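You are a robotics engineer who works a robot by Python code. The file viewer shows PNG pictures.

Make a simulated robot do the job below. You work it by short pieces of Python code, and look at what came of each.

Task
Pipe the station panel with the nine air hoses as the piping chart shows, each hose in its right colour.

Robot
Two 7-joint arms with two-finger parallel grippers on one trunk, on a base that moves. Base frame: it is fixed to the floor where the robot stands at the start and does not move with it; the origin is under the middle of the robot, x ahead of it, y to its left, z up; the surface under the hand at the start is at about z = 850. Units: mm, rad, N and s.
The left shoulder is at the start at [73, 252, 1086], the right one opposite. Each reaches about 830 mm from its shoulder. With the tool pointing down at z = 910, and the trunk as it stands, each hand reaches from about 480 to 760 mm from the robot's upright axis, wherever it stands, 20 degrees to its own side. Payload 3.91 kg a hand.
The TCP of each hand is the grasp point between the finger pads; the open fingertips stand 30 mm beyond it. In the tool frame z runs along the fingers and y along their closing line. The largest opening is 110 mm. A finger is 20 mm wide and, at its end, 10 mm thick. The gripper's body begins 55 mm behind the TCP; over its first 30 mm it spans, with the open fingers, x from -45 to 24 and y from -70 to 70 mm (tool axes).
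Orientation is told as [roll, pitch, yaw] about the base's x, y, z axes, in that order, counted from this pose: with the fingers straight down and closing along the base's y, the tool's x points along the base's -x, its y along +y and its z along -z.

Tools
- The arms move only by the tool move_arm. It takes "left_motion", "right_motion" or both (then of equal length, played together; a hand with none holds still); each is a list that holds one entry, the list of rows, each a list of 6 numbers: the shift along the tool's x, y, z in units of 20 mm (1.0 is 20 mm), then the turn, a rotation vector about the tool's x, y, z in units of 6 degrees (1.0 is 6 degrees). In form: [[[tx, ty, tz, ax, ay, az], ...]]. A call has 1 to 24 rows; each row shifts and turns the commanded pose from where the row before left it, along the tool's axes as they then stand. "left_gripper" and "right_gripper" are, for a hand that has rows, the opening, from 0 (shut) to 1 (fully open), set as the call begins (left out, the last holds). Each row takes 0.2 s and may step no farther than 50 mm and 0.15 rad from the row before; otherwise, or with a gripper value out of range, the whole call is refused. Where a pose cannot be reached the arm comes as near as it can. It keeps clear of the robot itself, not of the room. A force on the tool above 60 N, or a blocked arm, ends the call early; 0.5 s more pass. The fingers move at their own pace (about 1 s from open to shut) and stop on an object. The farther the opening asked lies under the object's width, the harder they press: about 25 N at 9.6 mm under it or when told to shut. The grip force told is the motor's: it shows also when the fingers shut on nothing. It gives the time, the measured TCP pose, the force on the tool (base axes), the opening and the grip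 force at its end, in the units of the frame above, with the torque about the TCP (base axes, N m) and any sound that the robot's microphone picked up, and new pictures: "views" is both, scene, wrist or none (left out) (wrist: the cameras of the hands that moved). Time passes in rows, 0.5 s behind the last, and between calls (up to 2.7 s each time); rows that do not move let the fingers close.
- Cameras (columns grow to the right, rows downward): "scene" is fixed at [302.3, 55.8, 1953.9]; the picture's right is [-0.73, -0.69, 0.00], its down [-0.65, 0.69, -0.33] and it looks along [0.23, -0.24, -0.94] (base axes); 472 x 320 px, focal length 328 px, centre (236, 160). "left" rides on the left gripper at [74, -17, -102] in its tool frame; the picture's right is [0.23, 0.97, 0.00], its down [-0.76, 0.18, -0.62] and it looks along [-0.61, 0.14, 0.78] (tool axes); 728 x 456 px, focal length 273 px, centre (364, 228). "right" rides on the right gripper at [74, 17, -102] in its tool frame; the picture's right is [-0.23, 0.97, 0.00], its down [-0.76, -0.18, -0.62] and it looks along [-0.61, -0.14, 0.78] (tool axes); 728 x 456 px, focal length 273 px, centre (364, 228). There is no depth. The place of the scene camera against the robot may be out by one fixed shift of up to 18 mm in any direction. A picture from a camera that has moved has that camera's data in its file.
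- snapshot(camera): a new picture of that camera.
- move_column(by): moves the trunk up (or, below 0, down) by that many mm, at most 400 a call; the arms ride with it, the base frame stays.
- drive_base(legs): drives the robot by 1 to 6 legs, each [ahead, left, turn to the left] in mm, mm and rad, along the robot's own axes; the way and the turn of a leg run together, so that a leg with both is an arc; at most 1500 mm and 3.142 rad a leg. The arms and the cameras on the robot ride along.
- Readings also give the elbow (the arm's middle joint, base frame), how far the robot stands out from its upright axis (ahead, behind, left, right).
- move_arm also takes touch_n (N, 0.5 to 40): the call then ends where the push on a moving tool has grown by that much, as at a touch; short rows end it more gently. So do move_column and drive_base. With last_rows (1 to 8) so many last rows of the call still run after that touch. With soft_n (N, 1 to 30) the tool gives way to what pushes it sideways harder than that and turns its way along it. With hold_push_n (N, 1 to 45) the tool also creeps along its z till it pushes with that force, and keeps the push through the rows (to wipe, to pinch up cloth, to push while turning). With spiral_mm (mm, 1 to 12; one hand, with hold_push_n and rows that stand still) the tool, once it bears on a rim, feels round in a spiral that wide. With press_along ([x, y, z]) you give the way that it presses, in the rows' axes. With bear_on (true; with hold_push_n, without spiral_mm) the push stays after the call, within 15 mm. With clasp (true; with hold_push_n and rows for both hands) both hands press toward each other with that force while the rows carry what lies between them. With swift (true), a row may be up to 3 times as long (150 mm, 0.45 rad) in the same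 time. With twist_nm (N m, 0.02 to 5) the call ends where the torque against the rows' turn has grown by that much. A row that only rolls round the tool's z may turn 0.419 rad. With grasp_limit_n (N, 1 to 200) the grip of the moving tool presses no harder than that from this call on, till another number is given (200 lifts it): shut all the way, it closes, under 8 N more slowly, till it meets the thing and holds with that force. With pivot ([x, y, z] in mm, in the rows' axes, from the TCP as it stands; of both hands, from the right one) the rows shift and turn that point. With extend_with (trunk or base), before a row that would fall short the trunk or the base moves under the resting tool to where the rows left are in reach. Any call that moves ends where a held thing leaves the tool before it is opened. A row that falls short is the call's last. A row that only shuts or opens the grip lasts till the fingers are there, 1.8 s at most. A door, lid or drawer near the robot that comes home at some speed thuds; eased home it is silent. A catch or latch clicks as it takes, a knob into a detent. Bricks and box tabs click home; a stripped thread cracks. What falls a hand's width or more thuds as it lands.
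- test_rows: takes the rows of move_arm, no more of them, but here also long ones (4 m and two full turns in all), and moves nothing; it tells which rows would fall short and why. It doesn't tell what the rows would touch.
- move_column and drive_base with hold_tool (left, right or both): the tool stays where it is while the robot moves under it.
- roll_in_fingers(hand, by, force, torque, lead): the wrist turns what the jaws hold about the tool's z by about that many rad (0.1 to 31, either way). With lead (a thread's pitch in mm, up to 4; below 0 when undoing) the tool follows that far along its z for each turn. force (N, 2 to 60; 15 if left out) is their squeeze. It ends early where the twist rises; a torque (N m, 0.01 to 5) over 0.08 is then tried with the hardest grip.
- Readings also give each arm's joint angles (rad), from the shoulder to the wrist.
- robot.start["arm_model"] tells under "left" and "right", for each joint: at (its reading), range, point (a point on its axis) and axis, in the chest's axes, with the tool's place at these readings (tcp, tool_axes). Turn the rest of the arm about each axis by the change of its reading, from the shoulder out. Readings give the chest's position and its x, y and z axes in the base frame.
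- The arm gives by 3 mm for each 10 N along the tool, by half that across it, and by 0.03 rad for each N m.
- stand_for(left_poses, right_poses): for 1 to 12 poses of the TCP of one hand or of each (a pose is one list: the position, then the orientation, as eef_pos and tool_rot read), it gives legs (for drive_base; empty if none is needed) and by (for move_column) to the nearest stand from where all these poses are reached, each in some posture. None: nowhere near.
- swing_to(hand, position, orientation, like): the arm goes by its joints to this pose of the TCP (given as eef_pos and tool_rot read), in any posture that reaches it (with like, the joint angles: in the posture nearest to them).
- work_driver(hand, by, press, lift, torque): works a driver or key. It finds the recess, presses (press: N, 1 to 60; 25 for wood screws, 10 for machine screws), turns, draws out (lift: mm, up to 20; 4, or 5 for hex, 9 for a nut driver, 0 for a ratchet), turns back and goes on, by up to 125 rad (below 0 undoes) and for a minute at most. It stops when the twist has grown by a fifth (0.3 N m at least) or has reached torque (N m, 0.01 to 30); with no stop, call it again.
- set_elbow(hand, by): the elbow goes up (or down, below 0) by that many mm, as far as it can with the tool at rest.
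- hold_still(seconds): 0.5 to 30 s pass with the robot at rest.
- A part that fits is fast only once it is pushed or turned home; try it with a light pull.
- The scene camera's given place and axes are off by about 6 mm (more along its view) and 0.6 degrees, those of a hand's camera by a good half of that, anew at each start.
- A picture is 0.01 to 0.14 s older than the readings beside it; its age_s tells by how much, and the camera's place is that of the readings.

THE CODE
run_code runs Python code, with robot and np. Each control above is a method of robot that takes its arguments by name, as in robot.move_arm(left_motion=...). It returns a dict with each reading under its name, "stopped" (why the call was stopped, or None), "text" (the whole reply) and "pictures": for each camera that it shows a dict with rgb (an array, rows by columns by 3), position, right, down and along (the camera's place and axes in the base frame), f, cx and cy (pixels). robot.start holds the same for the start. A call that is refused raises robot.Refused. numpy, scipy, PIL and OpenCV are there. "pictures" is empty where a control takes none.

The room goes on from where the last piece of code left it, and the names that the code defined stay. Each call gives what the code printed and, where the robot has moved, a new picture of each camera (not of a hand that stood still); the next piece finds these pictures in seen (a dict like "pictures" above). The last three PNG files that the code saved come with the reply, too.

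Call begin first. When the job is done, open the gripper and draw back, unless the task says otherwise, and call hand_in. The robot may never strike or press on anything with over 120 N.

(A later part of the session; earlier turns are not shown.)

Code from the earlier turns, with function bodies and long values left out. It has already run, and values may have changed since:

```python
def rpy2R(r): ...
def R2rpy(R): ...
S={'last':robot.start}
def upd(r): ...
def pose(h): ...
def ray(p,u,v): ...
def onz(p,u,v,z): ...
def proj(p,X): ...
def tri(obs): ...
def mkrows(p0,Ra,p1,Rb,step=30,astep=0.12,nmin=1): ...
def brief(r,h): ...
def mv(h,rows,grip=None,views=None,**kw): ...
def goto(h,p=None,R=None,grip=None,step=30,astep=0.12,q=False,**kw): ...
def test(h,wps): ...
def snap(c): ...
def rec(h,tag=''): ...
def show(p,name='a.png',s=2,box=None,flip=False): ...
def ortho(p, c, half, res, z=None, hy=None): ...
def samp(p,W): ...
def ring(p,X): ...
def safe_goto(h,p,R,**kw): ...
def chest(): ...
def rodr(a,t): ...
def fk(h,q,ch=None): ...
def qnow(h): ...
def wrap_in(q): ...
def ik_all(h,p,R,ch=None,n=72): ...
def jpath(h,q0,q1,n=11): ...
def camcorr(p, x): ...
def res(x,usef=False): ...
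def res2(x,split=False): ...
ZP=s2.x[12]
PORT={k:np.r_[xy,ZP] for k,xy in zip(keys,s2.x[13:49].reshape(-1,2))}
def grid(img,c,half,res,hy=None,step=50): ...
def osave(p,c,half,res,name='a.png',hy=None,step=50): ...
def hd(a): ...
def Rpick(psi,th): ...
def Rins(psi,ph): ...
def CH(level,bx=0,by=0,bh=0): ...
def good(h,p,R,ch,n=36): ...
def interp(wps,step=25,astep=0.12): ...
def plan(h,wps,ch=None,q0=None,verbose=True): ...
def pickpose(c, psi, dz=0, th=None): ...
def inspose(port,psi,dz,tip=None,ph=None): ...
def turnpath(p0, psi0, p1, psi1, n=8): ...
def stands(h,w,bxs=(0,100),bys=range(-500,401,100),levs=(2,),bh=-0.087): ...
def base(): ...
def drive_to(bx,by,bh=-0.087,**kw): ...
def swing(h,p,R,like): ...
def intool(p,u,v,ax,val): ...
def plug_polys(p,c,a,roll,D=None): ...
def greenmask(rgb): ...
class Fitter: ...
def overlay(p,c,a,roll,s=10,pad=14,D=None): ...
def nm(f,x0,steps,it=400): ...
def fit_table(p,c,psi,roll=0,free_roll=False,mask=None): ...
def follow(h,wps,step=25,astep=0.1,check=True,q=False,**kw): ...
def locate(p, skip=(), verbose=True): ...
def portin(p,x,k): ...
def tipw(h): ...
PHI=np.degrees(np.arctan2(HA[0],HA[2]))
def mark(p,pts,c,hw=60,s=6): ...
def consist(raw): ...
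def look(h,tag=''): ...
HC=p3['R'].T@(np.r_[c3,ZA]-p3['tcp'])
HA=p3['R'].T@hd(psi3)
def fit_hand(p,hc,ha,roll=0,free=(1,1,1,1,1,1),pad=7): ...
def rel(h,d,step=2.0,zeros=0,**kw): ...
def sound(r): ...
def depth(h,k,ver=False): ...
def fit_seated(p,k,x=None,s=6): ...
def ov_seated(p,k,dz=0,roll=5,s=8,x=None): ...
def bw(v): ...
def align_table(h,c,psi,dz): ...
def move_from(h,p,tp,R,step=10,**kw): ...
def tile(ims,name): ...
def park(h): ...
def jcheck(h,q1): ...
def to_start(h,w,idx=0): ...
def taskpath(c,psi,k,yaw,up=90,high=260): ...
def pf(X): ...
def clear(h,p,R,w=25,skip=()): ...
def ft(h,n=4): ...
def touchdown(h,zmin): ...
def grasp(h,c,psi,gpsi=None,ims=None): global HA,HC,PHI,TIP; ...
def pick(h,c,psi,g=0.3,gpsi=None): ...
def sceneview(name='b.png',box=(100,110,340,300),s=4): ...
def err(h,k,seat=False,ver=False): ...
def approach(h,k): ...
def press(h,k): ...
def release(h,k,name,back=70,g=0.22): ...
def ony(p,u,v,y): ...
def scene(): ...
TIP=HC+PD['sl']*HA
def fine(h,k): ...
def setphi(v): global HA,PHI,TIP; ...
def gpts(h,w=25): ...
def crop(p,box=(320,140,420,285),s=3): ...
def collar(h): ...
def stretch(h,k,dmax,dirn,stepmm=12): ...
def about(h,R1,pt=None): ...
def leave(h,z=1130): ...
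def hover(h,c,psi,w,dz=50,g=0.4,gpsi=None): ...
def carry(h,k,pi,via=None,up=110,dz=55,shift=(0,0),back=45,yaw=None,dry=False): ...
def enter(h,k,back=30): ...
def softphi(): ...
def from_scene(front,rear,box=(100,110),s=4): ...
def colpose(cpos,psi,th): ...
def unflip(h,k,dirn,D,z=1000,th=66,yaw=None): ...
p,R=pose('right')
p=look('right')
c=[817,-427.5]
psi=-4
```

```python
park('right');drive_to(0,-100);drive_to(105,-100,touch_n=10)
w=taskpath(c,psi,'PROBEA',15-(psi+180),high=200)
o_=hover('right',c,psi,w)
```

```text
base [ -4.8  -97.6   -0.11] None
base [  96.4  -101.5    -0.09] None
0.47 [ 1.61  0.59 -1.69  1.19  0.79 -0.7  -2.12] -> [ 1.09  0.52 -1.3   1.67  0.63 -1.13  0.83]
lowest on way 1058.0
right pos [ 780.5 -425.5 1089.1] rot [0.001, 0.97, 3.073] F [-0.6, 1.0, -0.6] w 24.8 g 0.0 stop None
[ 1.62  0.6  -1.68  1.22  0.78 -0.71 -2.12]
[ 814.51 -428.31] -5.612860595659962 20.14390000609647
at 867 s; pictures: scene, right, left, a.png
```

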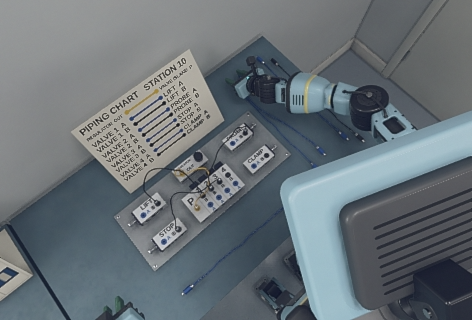

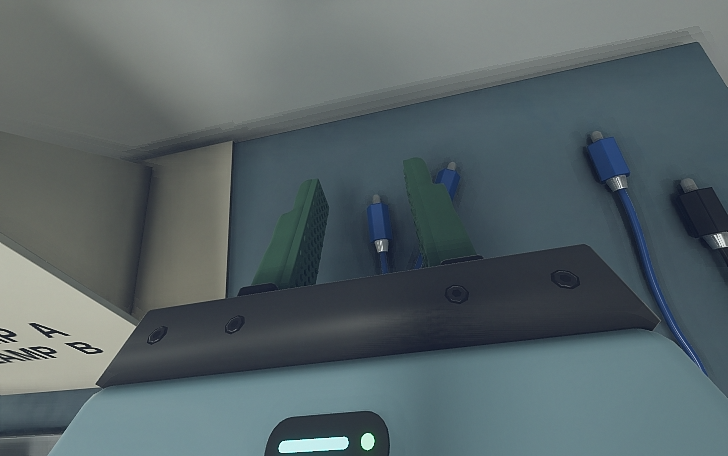

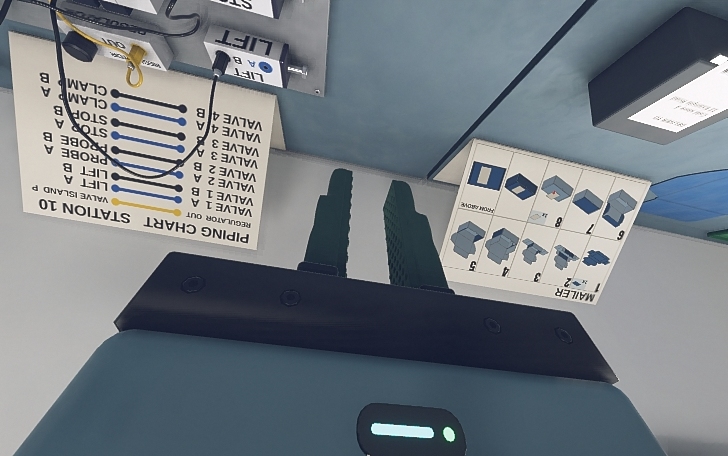

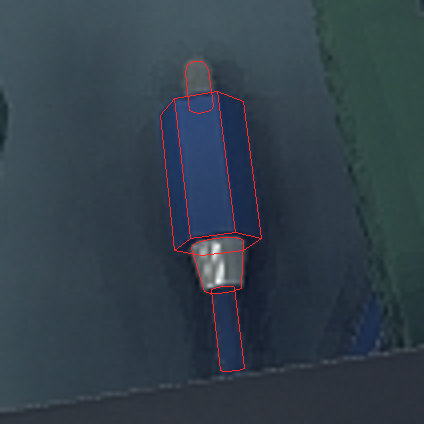

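```python
c,psi,_=o_
if pick('right',c,psi,g=0.26):
    softphi();p,R=pose('right');psi=np.degrees(np.arctan2(R[1,2],R[0,2]))
    w=turnpath(np.array([720,-440,990.]),psi,np.array([560,-420,1050.]),90-(psi+180))
    w+=[(np.array([520,-340,1040.]),Rins(55,PHI)),(np.array([525,-285,1015.]),Rins(25,PHI)),inspose(PORT['PROBEA']-hd(12)*50,12,50,TIP,PHI)]
    print(min(min(v for v in clear('right',pp,RR,15).values()) for pp,RR in interp(w)))
    S['pi']=12;follow('right',w,touch_n=6)
    p=look('right');show(p,'c.png',2,(0,0,728,300),flip=True);sceneview(box=(160,60,360,240))
```

```text
fit [ 814.52 -428.33] -5.6 19.8 {'finger': (62.9, 'plate'), 'body': (20.3, 'table'), 'cam': (129.2, 'wall')}
fit [ 814.45 -427.77] -5.3 21.3
touch [-0.85, -0.6, 4.87] z 875.7 hc [ 4.9  -0.49 40.21] -5.2
width 14.6 25.4 HC [ 4.24 -0.68 40.99] [ 0.58 -0.01  0.82]
in hand [ 4.42 -0.67 41.19 36.88 -0.1  -0.3 ] 25.0 None
(54.0, 'plugPROBEB')
right pos [ 558.8 -254.8  988.4] rot [0.001, -0.616, 0.21] F [-0.2, -0.7, -0.4] w 14.6 g 25.0 stop None
at 903 s; pictures: scene, right, a.png, c.png, b.png
```

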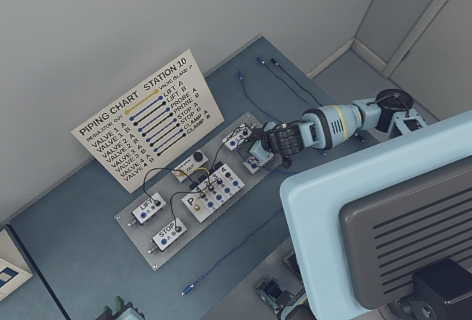

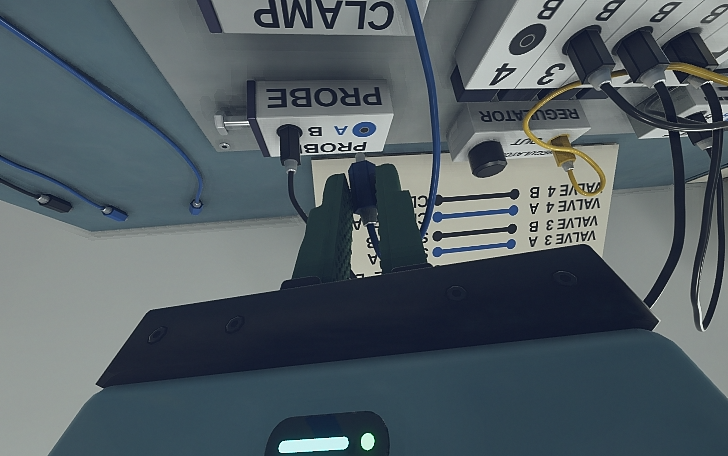

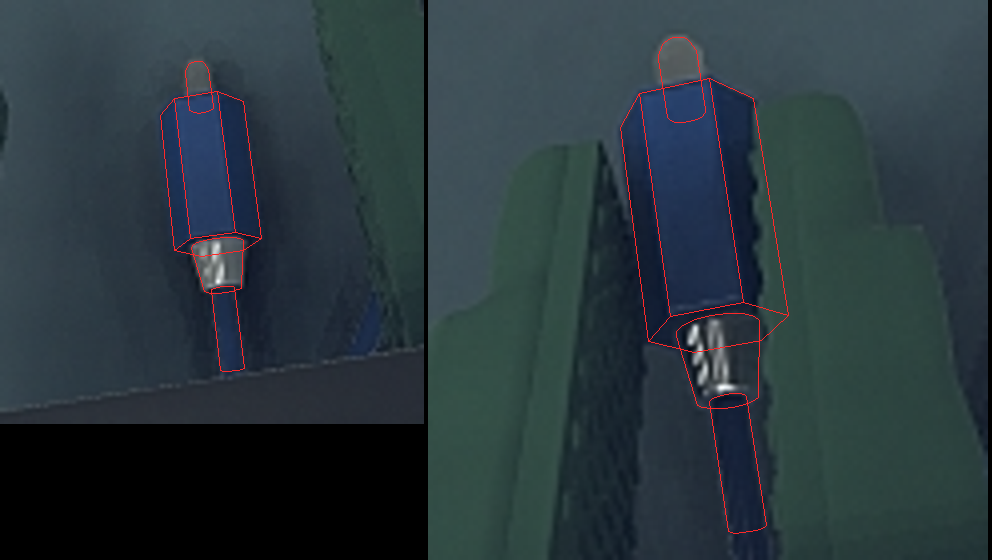

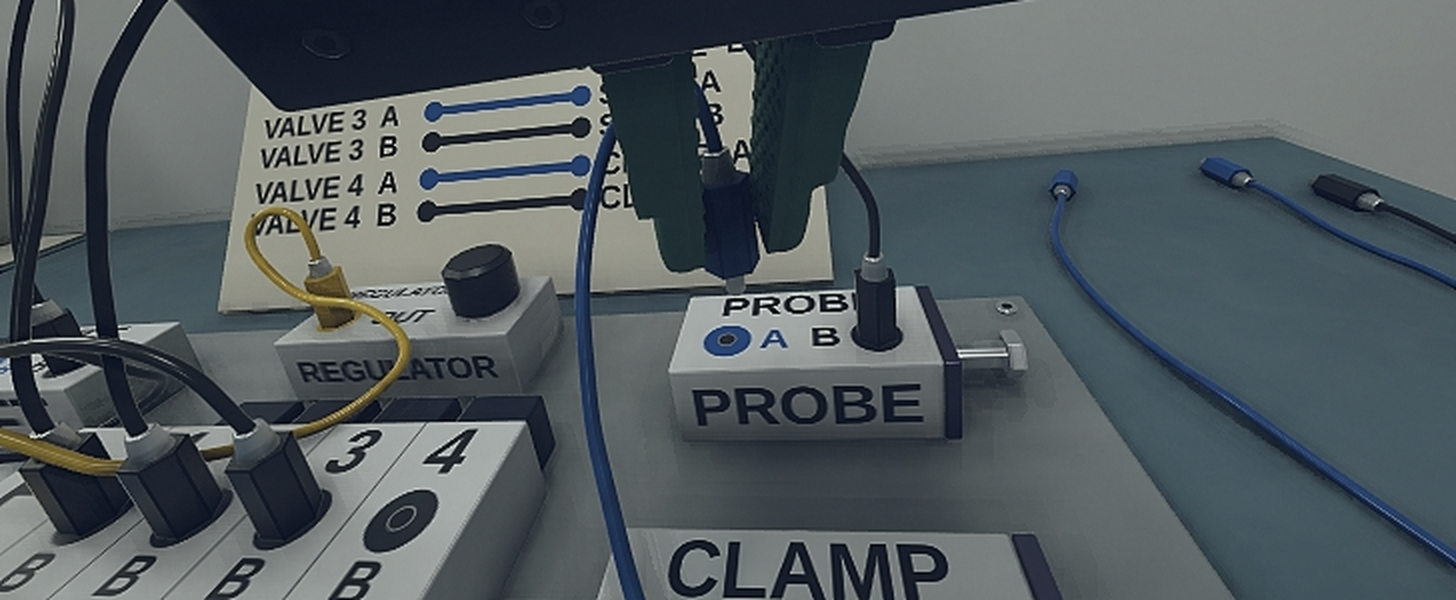

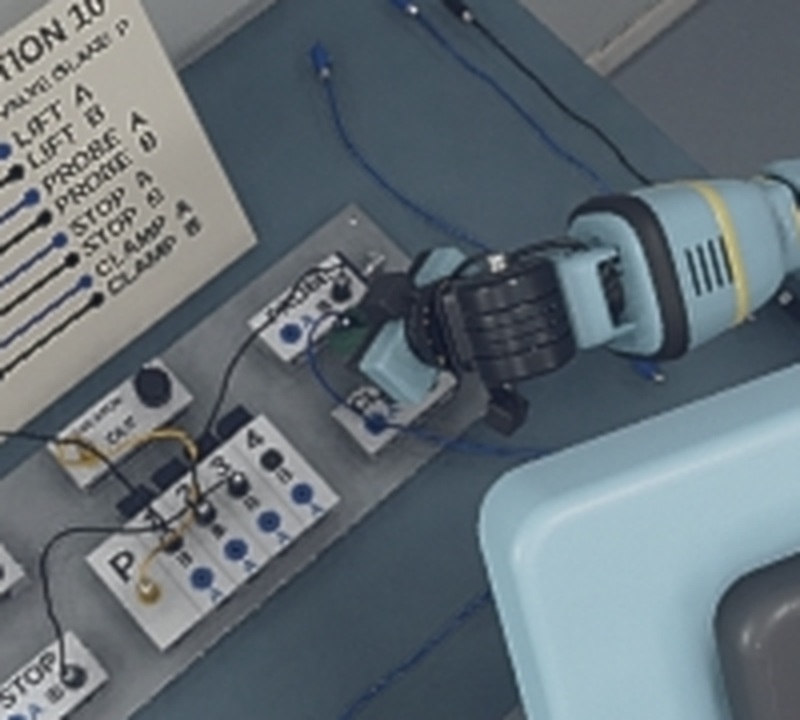

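```python
if enter('right','PROBEA',back=25) and press('right','PROBEA'):
    release('right','PROBEA','B2',g=0.22);leave('right');park('right');drive_to(-30,-100)
    sceneview(box=(180,80,380,240))
```

```text
rings ['4B', 'PROBEA'] d [0.03 0.55 0.03] rot [0.0004, 0.0003, -0.0004] rms 0.01
rings ['PROBEA'] d [-0.22 -0.67 -0.09] rot [0.0001, -0.0001, 0.0001] rms 0.0
d [ 0.38 -0.27 15.09]
rings ['PROBEA'] d [-1.23 -0.2  -0.45] rot [0.0, -0.0003, 0.0] rms 0.0
d [0.63 0.59 4.39]
d [-0.6  -0.19  4.62]
d [-0.6  -0.15  4.67]
dz -9.7 F [-0.03 -0.47  4.  ] d [ 0.38 -0.03 -2.78] [] 
dz -8 F [ 0.   -0.31 12.12] d [ 0.44  0.12 -5.84] [] 
dz -3 F [-0.76 -1.02 10.74] d [ 0.66  0.16 -9.68] ['heard: snap'] 
dz -3 F [ 0.16 -1.56 15.42] d [ 0.88  0.42 -9.92] [] 
unloaded [ 2.48 -0.17  2.3 ] [ 0.81  0.37 -9.96]
right pos [ 566.3 -253.4  982.6] rot [0.003, -0.62, 0.206] F [0.1, 0.6, -0.6] w 24.5 g 0.1 stop None
right pos [ 480.3 -272.5 1132.6] rot [0.003, -0.62, 0.206] F [-0.4, -0.6, -0.5] w 24.5 g 0.0 stop None
base [-41.2  -99.2   -0.09] None
at 944 s; pictures: scene, right, left, a.png, b.png
```

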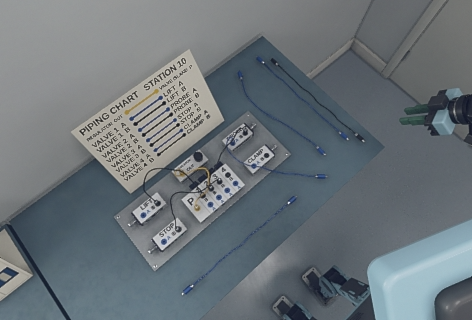

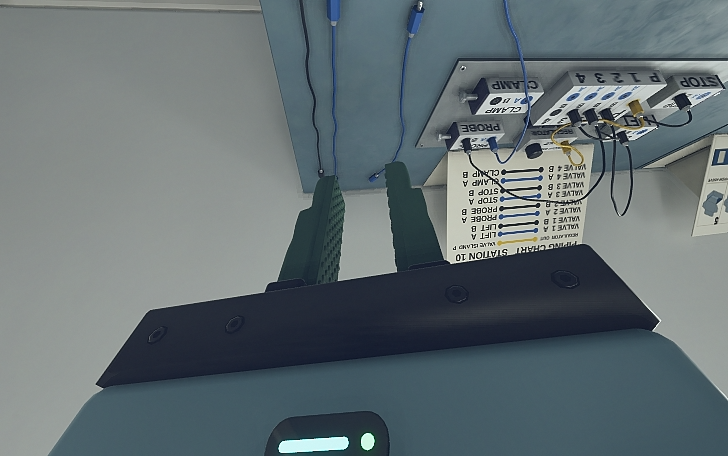

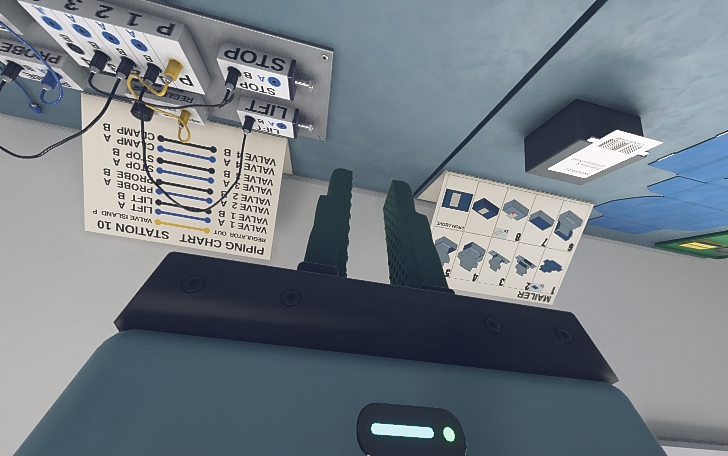

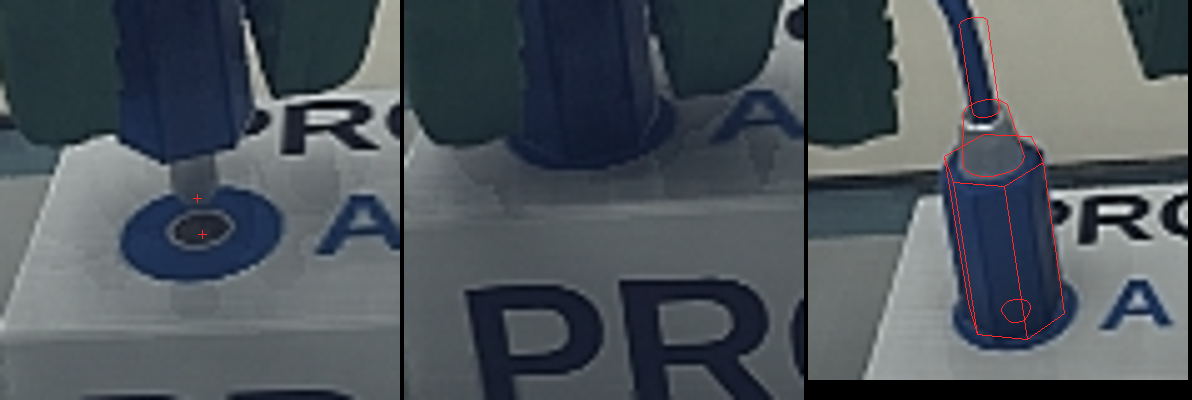

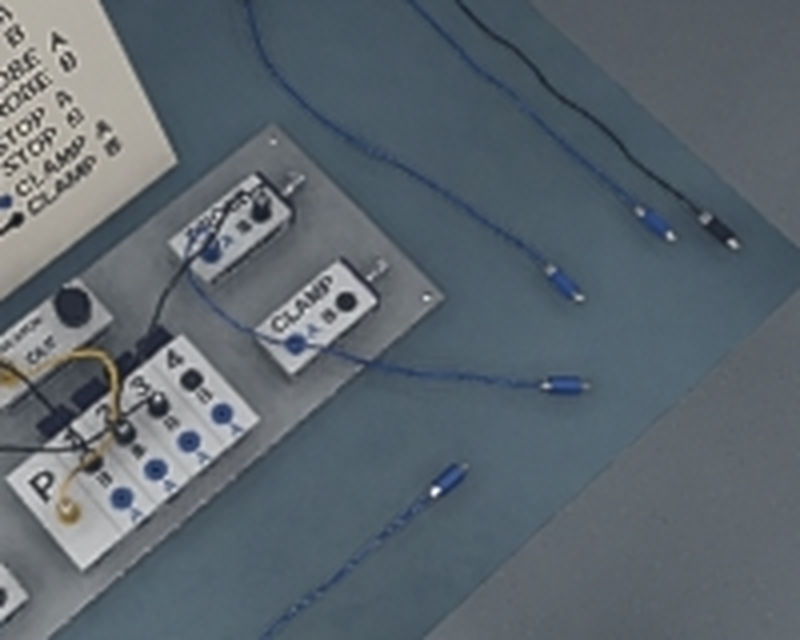

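```python
c,psi=from_scene((582,386),(542,385),box=(180,80));print(c,psi)
def path2A(p0,psi):
    return turnpath(p0,psi,np.array([400,-300,1030.]),0)+[(np.array([420,-170,1020.]),Rins(10,35)),inspose(PORT['2A']-hd(-6)*45,-6,50,TIP,PHI)]
w=[pickpose(c,psi,220),pickpose(c,psi)]+path2A(pickpose(c,psi,90)[0]+[20,15,0],psi)+[inspose(PORT['2A'],-6,-9)]
res_={h:stands(h,w,bxs=(-50,0,50),bys=range(-700,101,50))[:3] for h in('left','right')};print(res_)
b=res_['left'][0];drive_to(b[2],b[3])
o_=hover('left',c,psi,w)
```

```text
[ 314.9  -385.82] -138.06241419546893
{'left': [(np.float64(0.42), 2, -50, -350, [1.5, 0.4, -1.4, 1.3, 2.3, -1.5, 1.7]), (np.float64(0.41), 2, -50, -450, [1.5, 0.6, -1.4, 1.4, 2.4, -1.6, 1.6]), (np.float64(0.41), 2, -50, -400, [1.5, 0.5, -1.4, 1.4, 2.3, -1.5, 1.6])], 'right': [(np.float64(0.13), 2, 0, -100, [2.1, 0.2, -2.4, 1.6, 2.2, -1.9, 0.1]), (np.float64(0.12), 2, 0, -50, [2.1, 0.4, -2.4, 1.6, 2.1, -1.9, 0.1]), (np.float64(0.11), 2, 0, 0, [2.2, 0.5, -2.5, 1.7, 2.0, -1.9, 0.0])]}
base [ -74.9  -346.9    -0.09] None
0.43 [ 1.45  0.42 -1.36  1.33  2.29 -1.49  1.69] -> [ 1.26  0.92 -1.5   1.58  0.82 -0.87  0.91]
0.43 [ 1.73  0.41 -1.83  1.33 -0.48  1.32 -1.67] -> [ 1.55  0.89 -1.92  1.58 -2.27  0.73 -2.05]
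lowest on way 1076.0
left pos [ 340.9 -362.  1108.7] rot [-0.031, 0.942, 0.705] F [-0.2, 0.0, -0.2] w 20.7 g 0.1 stop None
[ 1.47  0.42 -1.35  1.36  2.28 -1.48  1.71]
[ 319.39 -382.67] -138.67631550933123 23.51661856140823
at 960 s; pictures: scene, right, left, a.png
```

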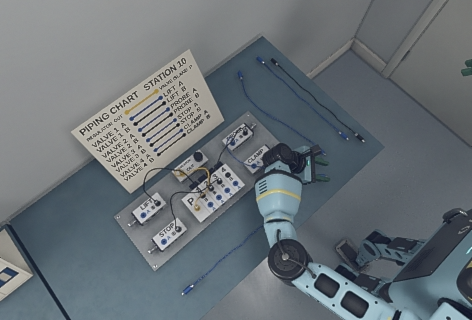

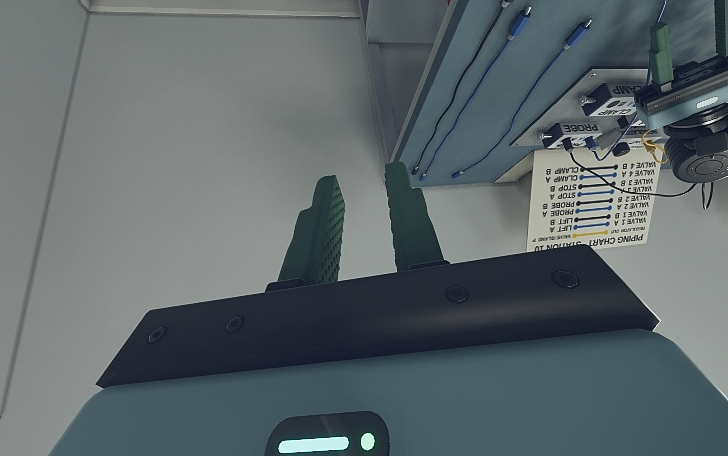

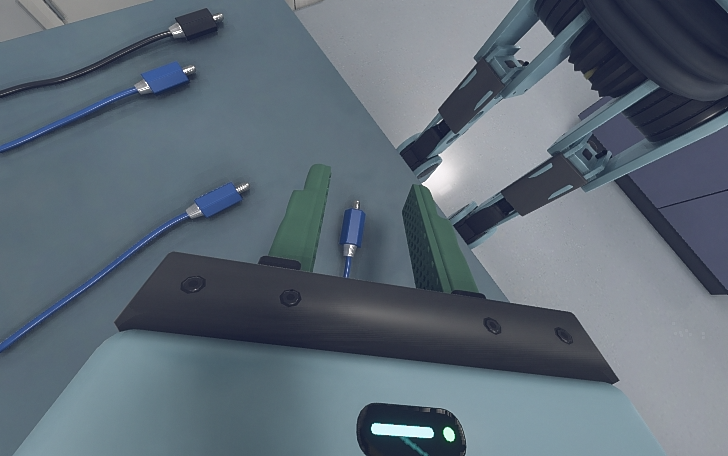

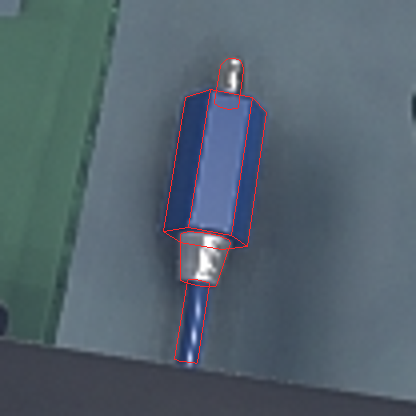

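```python
c,psi,_=o_
if pick('left',c,psi,g=0.28):
    softphi();p,R=pose('left');psi=np.degrees(np.arctan2(R[1,2],R[0,2]))
    S['pi']=-6;follow('left',path2A(np.r_[p[:2]+[25,20],965],psi),touch_n=6)
    p=look('left');show(p,'c.png',2,(0,0,728,300),flip=True);sceneview(box=(140,90,340,250))
```

```text
fit [ 319.37 -382.71] -138.5 23.3 {'finger': (70.9, 'plate'), 'body': (15.6, 'CLAMP'), 'cam': (125.2, 'CLAMP')}
fit [ 319.5  -382.41] -138.3 25.1
touch [0.1, 1.11, 2.18] z 875.4 hc [ 5.46 -0.28 40.36] -138.0
width 14.6 25.1 HC [ 3.96 -0.34 40.17] [0.57 0.01 0.82]
in hand [ 3.27 -0.31 40.51 32.94  1.36  3.14] 33.0 None
left pos [464.6 -68.6 987.5] rot [0.008, -0.603, -0.105] F [1.3, -1.1, 0.9] w 14.6 g 25.3 stop None
at 995 s; pictures: scene, left, a.png, c.png, b.png
```

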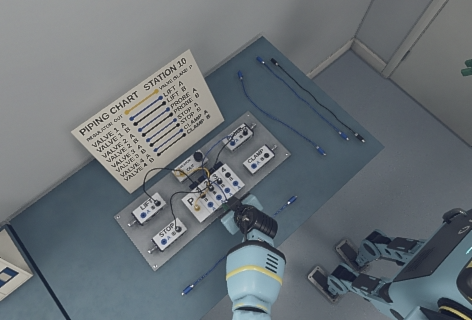

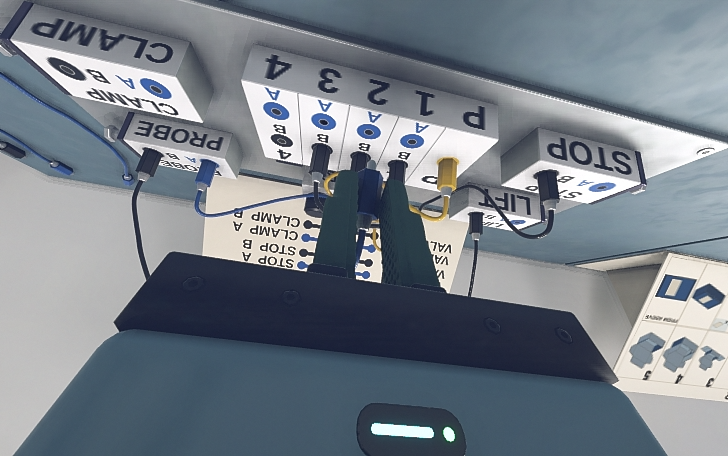

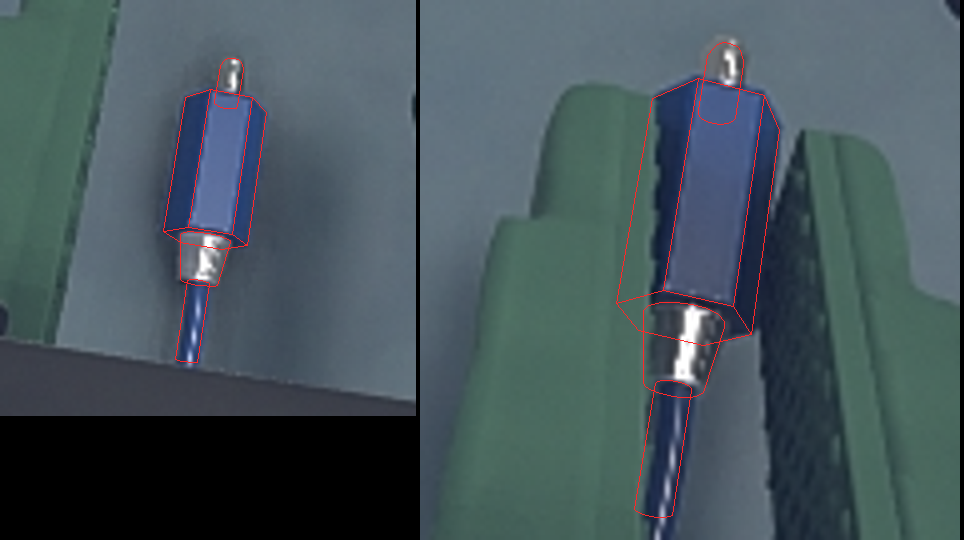

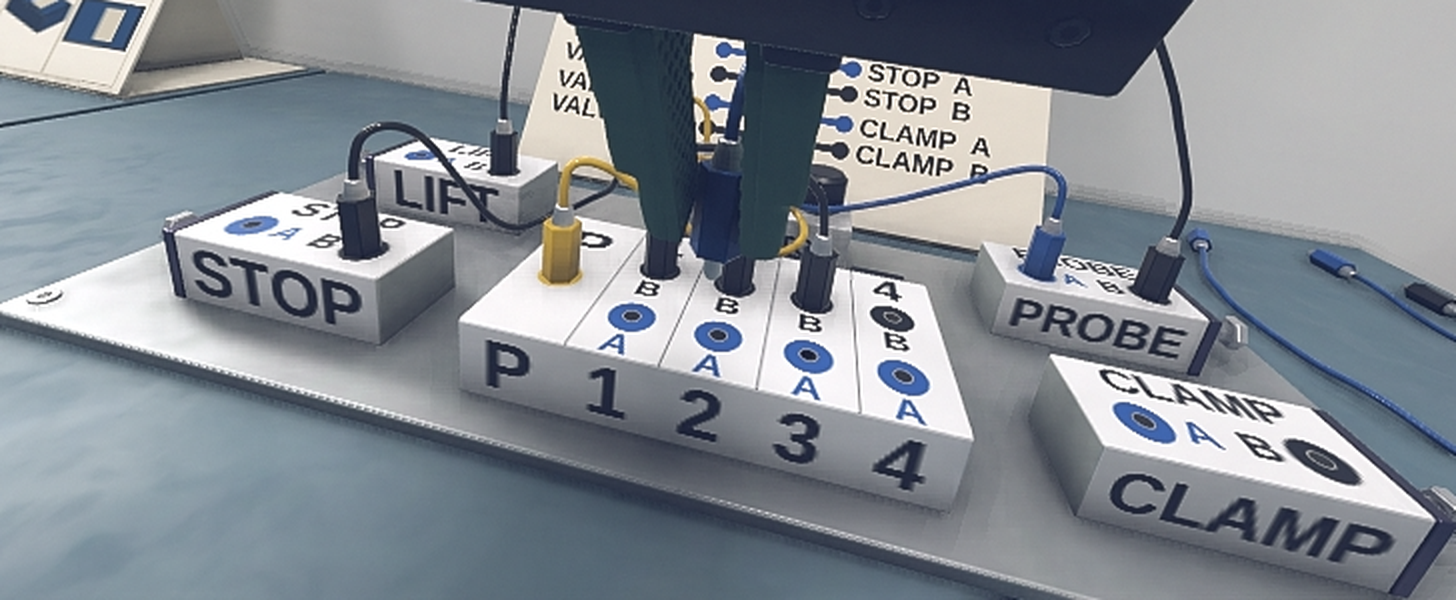

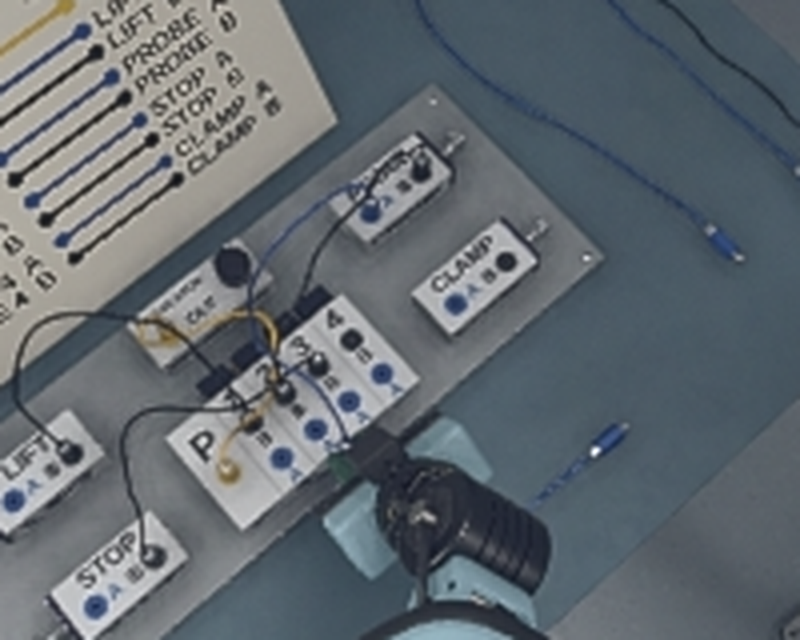

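```python
if enter('left','2A',back=20) and press('left','2A'):
    release('left','2A','B2',g=0.19);leave('left')
    sceneview(box=(140,30,380,250))
c=[774,-615];psi=-6
for pi in(85,60):
    w=taskpath(c,psi,'CLAMPB',pi-(psi+180),high=200);print(pi,clear('right',*inspose(PORT['CLAMPB'],pi,-9.4)))
    for h in('right',):print('  ',h,stands(h,w,bxs=(50,100),bys=range(-800,101,50),levs=(2,))[:3])
```

```text
rings ['1A', '2A', '3A', '4A'] d [-0.4  -1.26  0.23] rot [-0.0007, 0.0002, 0.001] rms 0.04
rings ['1A', '2A', '3A', 'STOPA', '4A', 'CLAMPA'] d [-1.2  -1.09  0.05] rot [0.001, -0.0001, 0.0004] rms 0.02
d [-0.18  0.13 15.12]
rings ['1A', '2A', '3A', '4B', '4A', 'CLAMPA'] d [-0.66  0.58  0.07] rot [0.0011, -0.0006, 0.0011] rms 0.03
d [-0.16  0.37  5.39]
dz -10.4 F [-0.53  1.    4.48] d [ 0.64  0.11 -2.8 ] [] 
dz -8 F [-1.53  1.4   8.46] d [ 0.61  0.11 -8.  ] ['heard: snap'] 
dz -3 F [-1.9   1.84 11.85] d [ 0.68  0.11 -9.38] [] 
dz -3 F [-3.57  2.62 19.04] d [ 0.74  0.15 -9.42] [] 
unloaded [-0.11  0.32  1.16] [ 0.68  0.15 -9.41]
left pos [464.9 -67.5 982.9] rot [-0.001, -0.608, -0.104] F [0.5, -0.2, 0.5] w 20.8 g 0.1 stop None
left pos [ 378.5  -56.3 1132. ] rot [-0.001, -0.606, -0.104] F [0.2, -0.1, 0.2] w 20.8 g 0.1 stop None
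85 {'finger': (4.9, 'CLAMP'), 'body': (75.4, 'CLAMProd'), 'cam': (92.9, 'table')}
   right [(np.float64(0.66), 2, 100, -150, [1.7, 0.9, -1.8, 1.2, 1.0, -0.5, -2.3]), (np.float64(0.64), 2, 100, -250, [1.6, 0.7, -1.6, 1.4, 0.7, -0.8, -2.1]), (np.float64(0.64), 2, 100, -200, [1.6, 0.8, -1.7, 1.3, 0.8, -0.6, -2.2])]
60 {'finger': (4.9, 'CLAMP'), 'body': (76.0, 'CLAMProd'), 'cam': (92.9, 'table')}
   right [(np.float64(0.59), 2, 100, -300, [1.5, 0.6, -1.6, 1.4, 0.6, -0.8, -2.0]), (np.float64(0.53), 2, 100, -250, [1.6, 0.7, -1.6, 1.4, 0.7, -0.8, -2.1]), (np.float64(0.47), 2, 100, -350, [1.5, 0.5, -1.5, 1.3, 0.6, -0.9, -2.0])]
at 1028 s; pictures: scene, left, a.png, b.png
```

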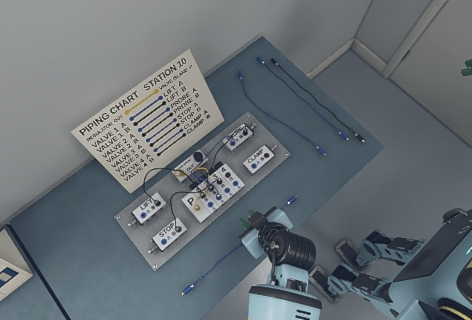

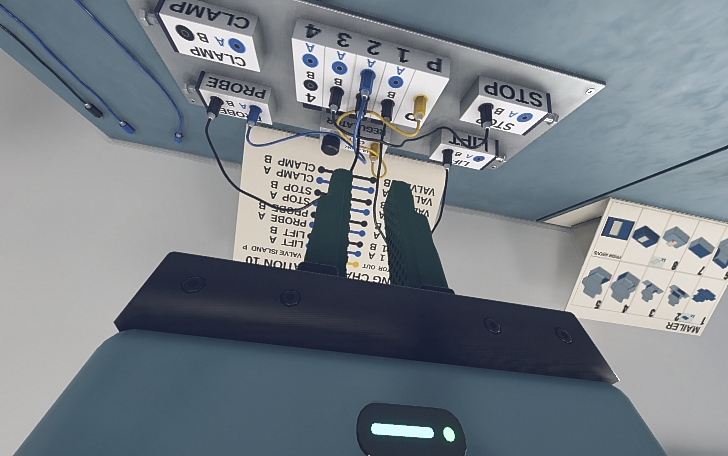

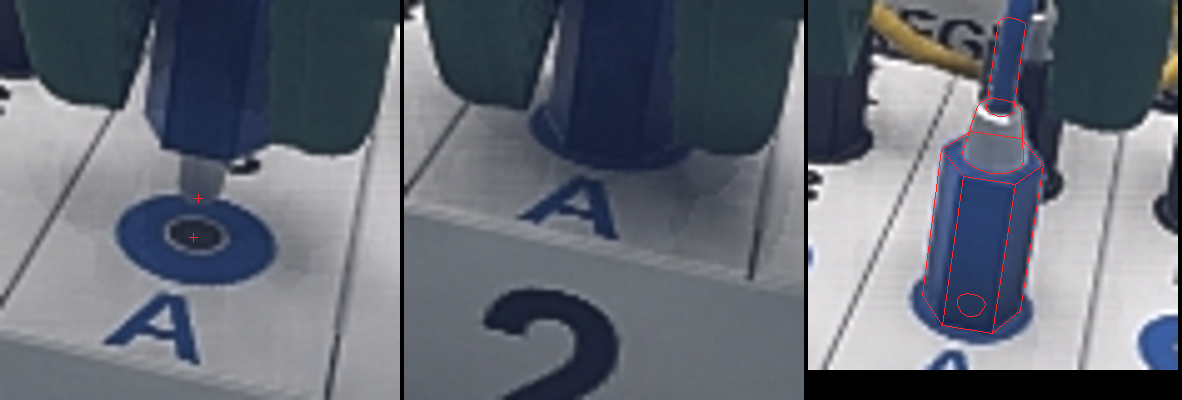

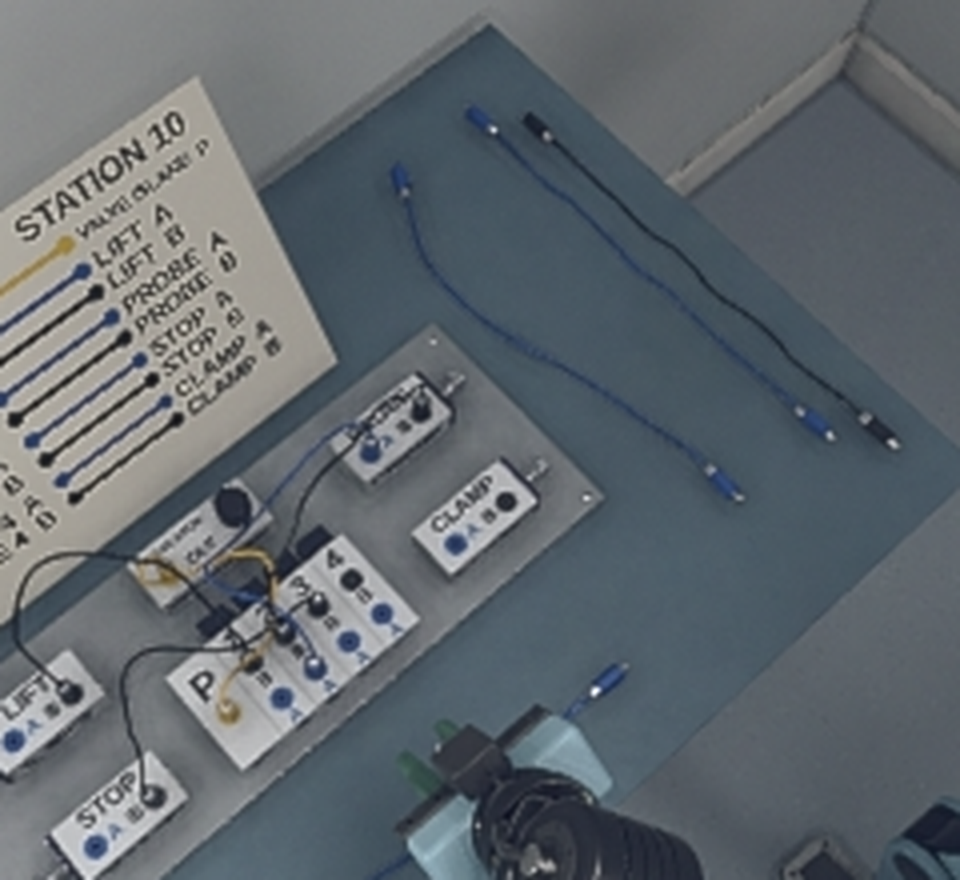

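```python
park('left');drive_to(0,-220);drive_to(100,-220,touch_n=10)
w=taskpath(c,psi,'CLAMPB',100-(psi+180),high=200)
o_=hover('right',c,psi,w)
```

```text
base [ -22.3  -225.2    -0.09] None
base [  78.7  -218.8    -0.09] None
0.66 [ 1.59  0.76 -1.66  1.29  0.78 -0.68 -2.15] -> [ 1.34  0.51 -1.6   1.48  1.82 -0.98 -1.04]
0.13 [ 1.52  0.76 -1.55  1.29 -2.38  0.72  0.93] -> [ 1.34  0.51 -1.6   1.48 -1.33  0.98  2.1 ]
lowest on way 1052.0
right pos [ 737.2 -611.8 1091. ] rot [-0.002, 0.983, 3.032] F [-0.1, -0.3, -0.7] w 24.5 g 0.0 stop None
[ 1.59  0.77 -1.62  1.32  0.76 -0.7  -2.16]
[ 772.25 -613.85] -3.980255744487568 20.40083860776009
at 1046 s; pictures: scene, right, left, a.png
```

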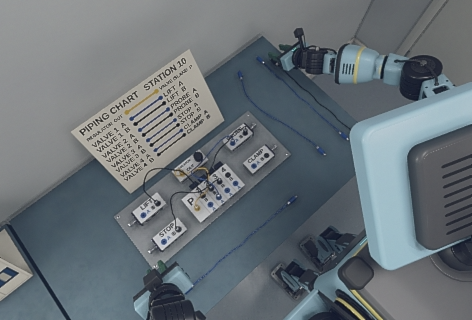

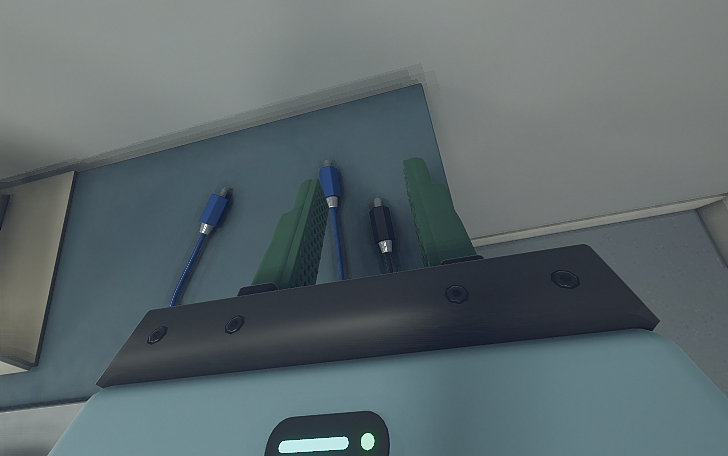

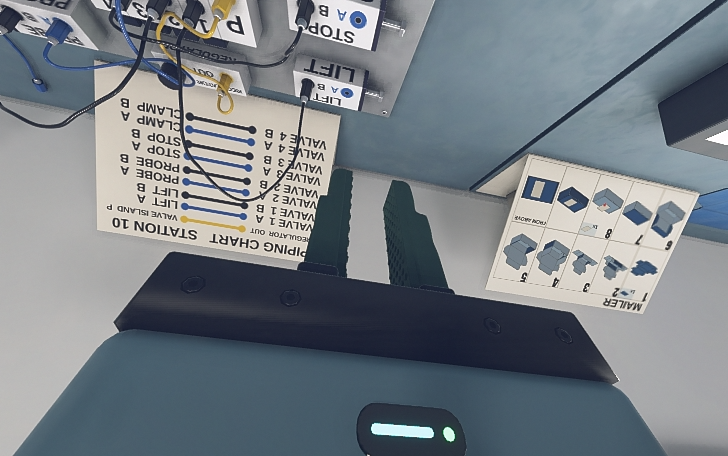

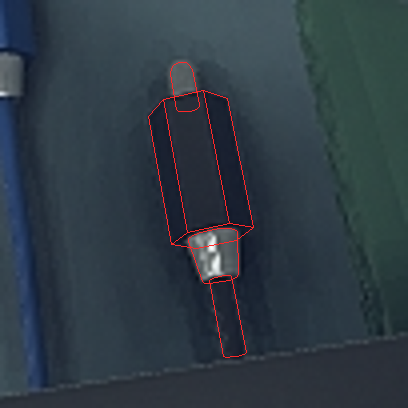

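```python
c,psi,_=o_
if pick('right',c,psi,g=0.26):
    softphi();carry('right','CLAMPB',100,up=90,shift=(-50,20),back=35,dz=50)
    p=look('right');show(p,'c.png',2,(0,0,728,300),flip=True);sceneview(box=(200,80,400,240))
```

```text
fit [ 772.32 -613.93] -4.1 20.8 {'finger': (108.5, 'wall'), 'body': (20.3, 'table'), 'cam': (129.8, 'table')}
fit [ 772.47 -613.47] -4.1 22.2
touch [-0.39, -0.1, 2.33] z 875.6 hc [ 5.04  0.01 40.2 ] -3.9
width 14.8 25.2 HC [ 5.07 -0.42 40.57] [0.58 0.   0.82]
in hand [ 5.17 -0.34 40.59 35.97  0.75  0.54] 23.6 None
yaw -76 min clearance (66.7, 'CLAMP') ins {'finger': (5.8, 'CLAMP'), 'body': (62.1, 'plugPROBEB'), 'cam': (93.1, 'table')}
right pos [ 520.6 -341.2  981.4] rot [0.003, -0.611, 1.741] F [-0.3, 0.5, -0.2] w 14.7 g 25.5 stop None
at 1078 s; pictures: scene, right, a.png, c.png, b.png
```

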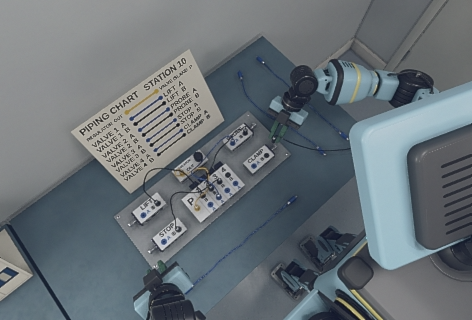

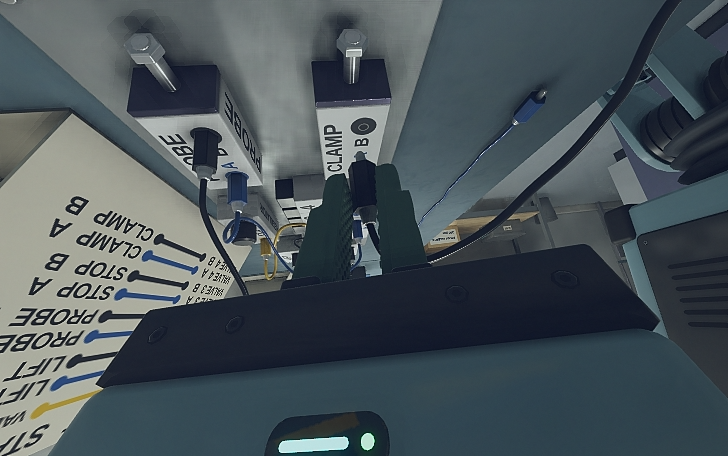

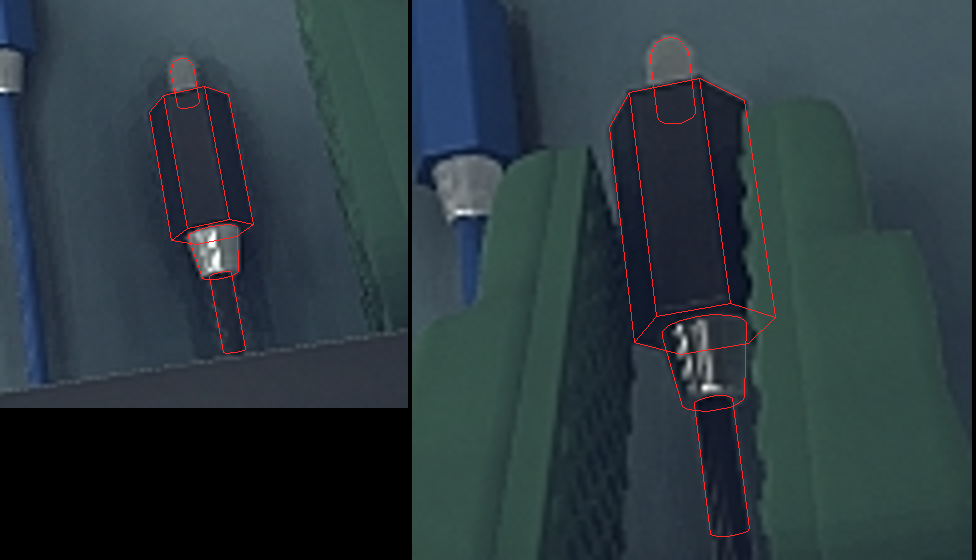

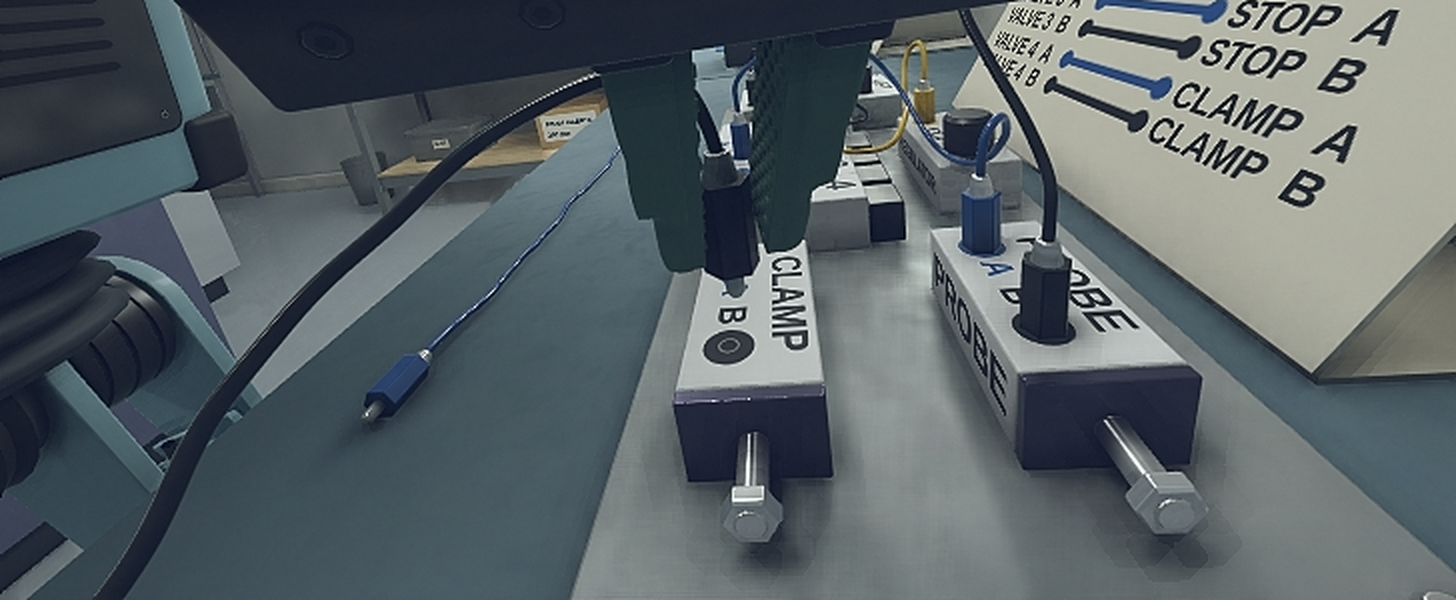

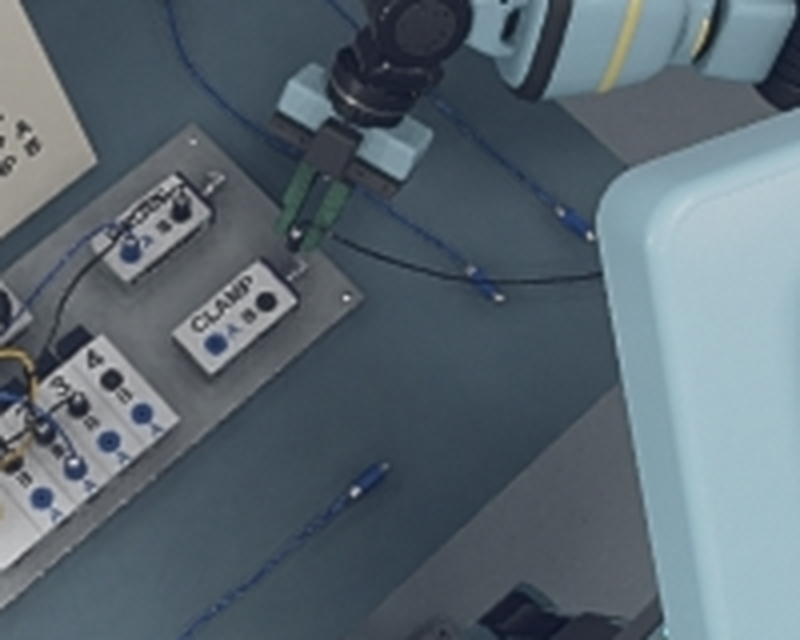

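```python
if enter('right','CLAMPB',back=15) and press('right','CLAMPB'):
    release('right','CLAMPB','K4',g=0.22);leave('right');park('right');drive_to(-30,-220)
    sceneview(box=(220,80,400,220),s=5)
```

```text
rings ['CLAMPB'] d [-0.37 -0.3  -0.1 ] rot [0.0001, -0.0, -0.0001] rms 0.0
rings ['CLAMPB'] d [-0.23 -0.54 -0.17] rot [0.0001, -0.0, -0.0] rms 0.0
d [ 0.08  0.82 14.21]
rings ['CLAMPB'] d [0.13 1.06 0.37] rot [-0.0003, 0.0, 0.0] rms 0.0
d [-0.44 -1.2   5.86]
d [0.72 0.6  5.12]
d [0.68 0.6  5.08]
no rings
dz -10.1 F [1.74 1.67 3.15] d [-0.02 -0.1  -1.5 ] [] 
no rings
dz -8 F [0.93 0.7  8.9 ] d [-0.85  0.42 -7.92] [] 
no rings
dz -3 F [ 0.6   0.08 10.84] d [ 0.44 -0.57 -9.36] ['heard: snap'] 
no rings
dz -3 F [-0.46 -0.69 17.06] d [ 0.74 -0.06 -9.46] [] 
no rings
unloaded [1.62 2.52 0.9 ] [ 0.93 -0.39 -9.25]
right pos [ 521.4 -348.7  986.3] rot [-0.001, -0.615, 1.742] F [0.3, 0.2, -0.8] w 24.5 g 0.0 stop None
right pos [ 537.6 -437.9 1128.1] rot [0.0, -0.615, 1.742] F [-0.3, -0.6, -0.2] w 24.5 g 0.1 stop None
base [ -52.2  -220.3    -0.09] None
at 1117 s; pictures: scene, right, left, a.png, b.png
```

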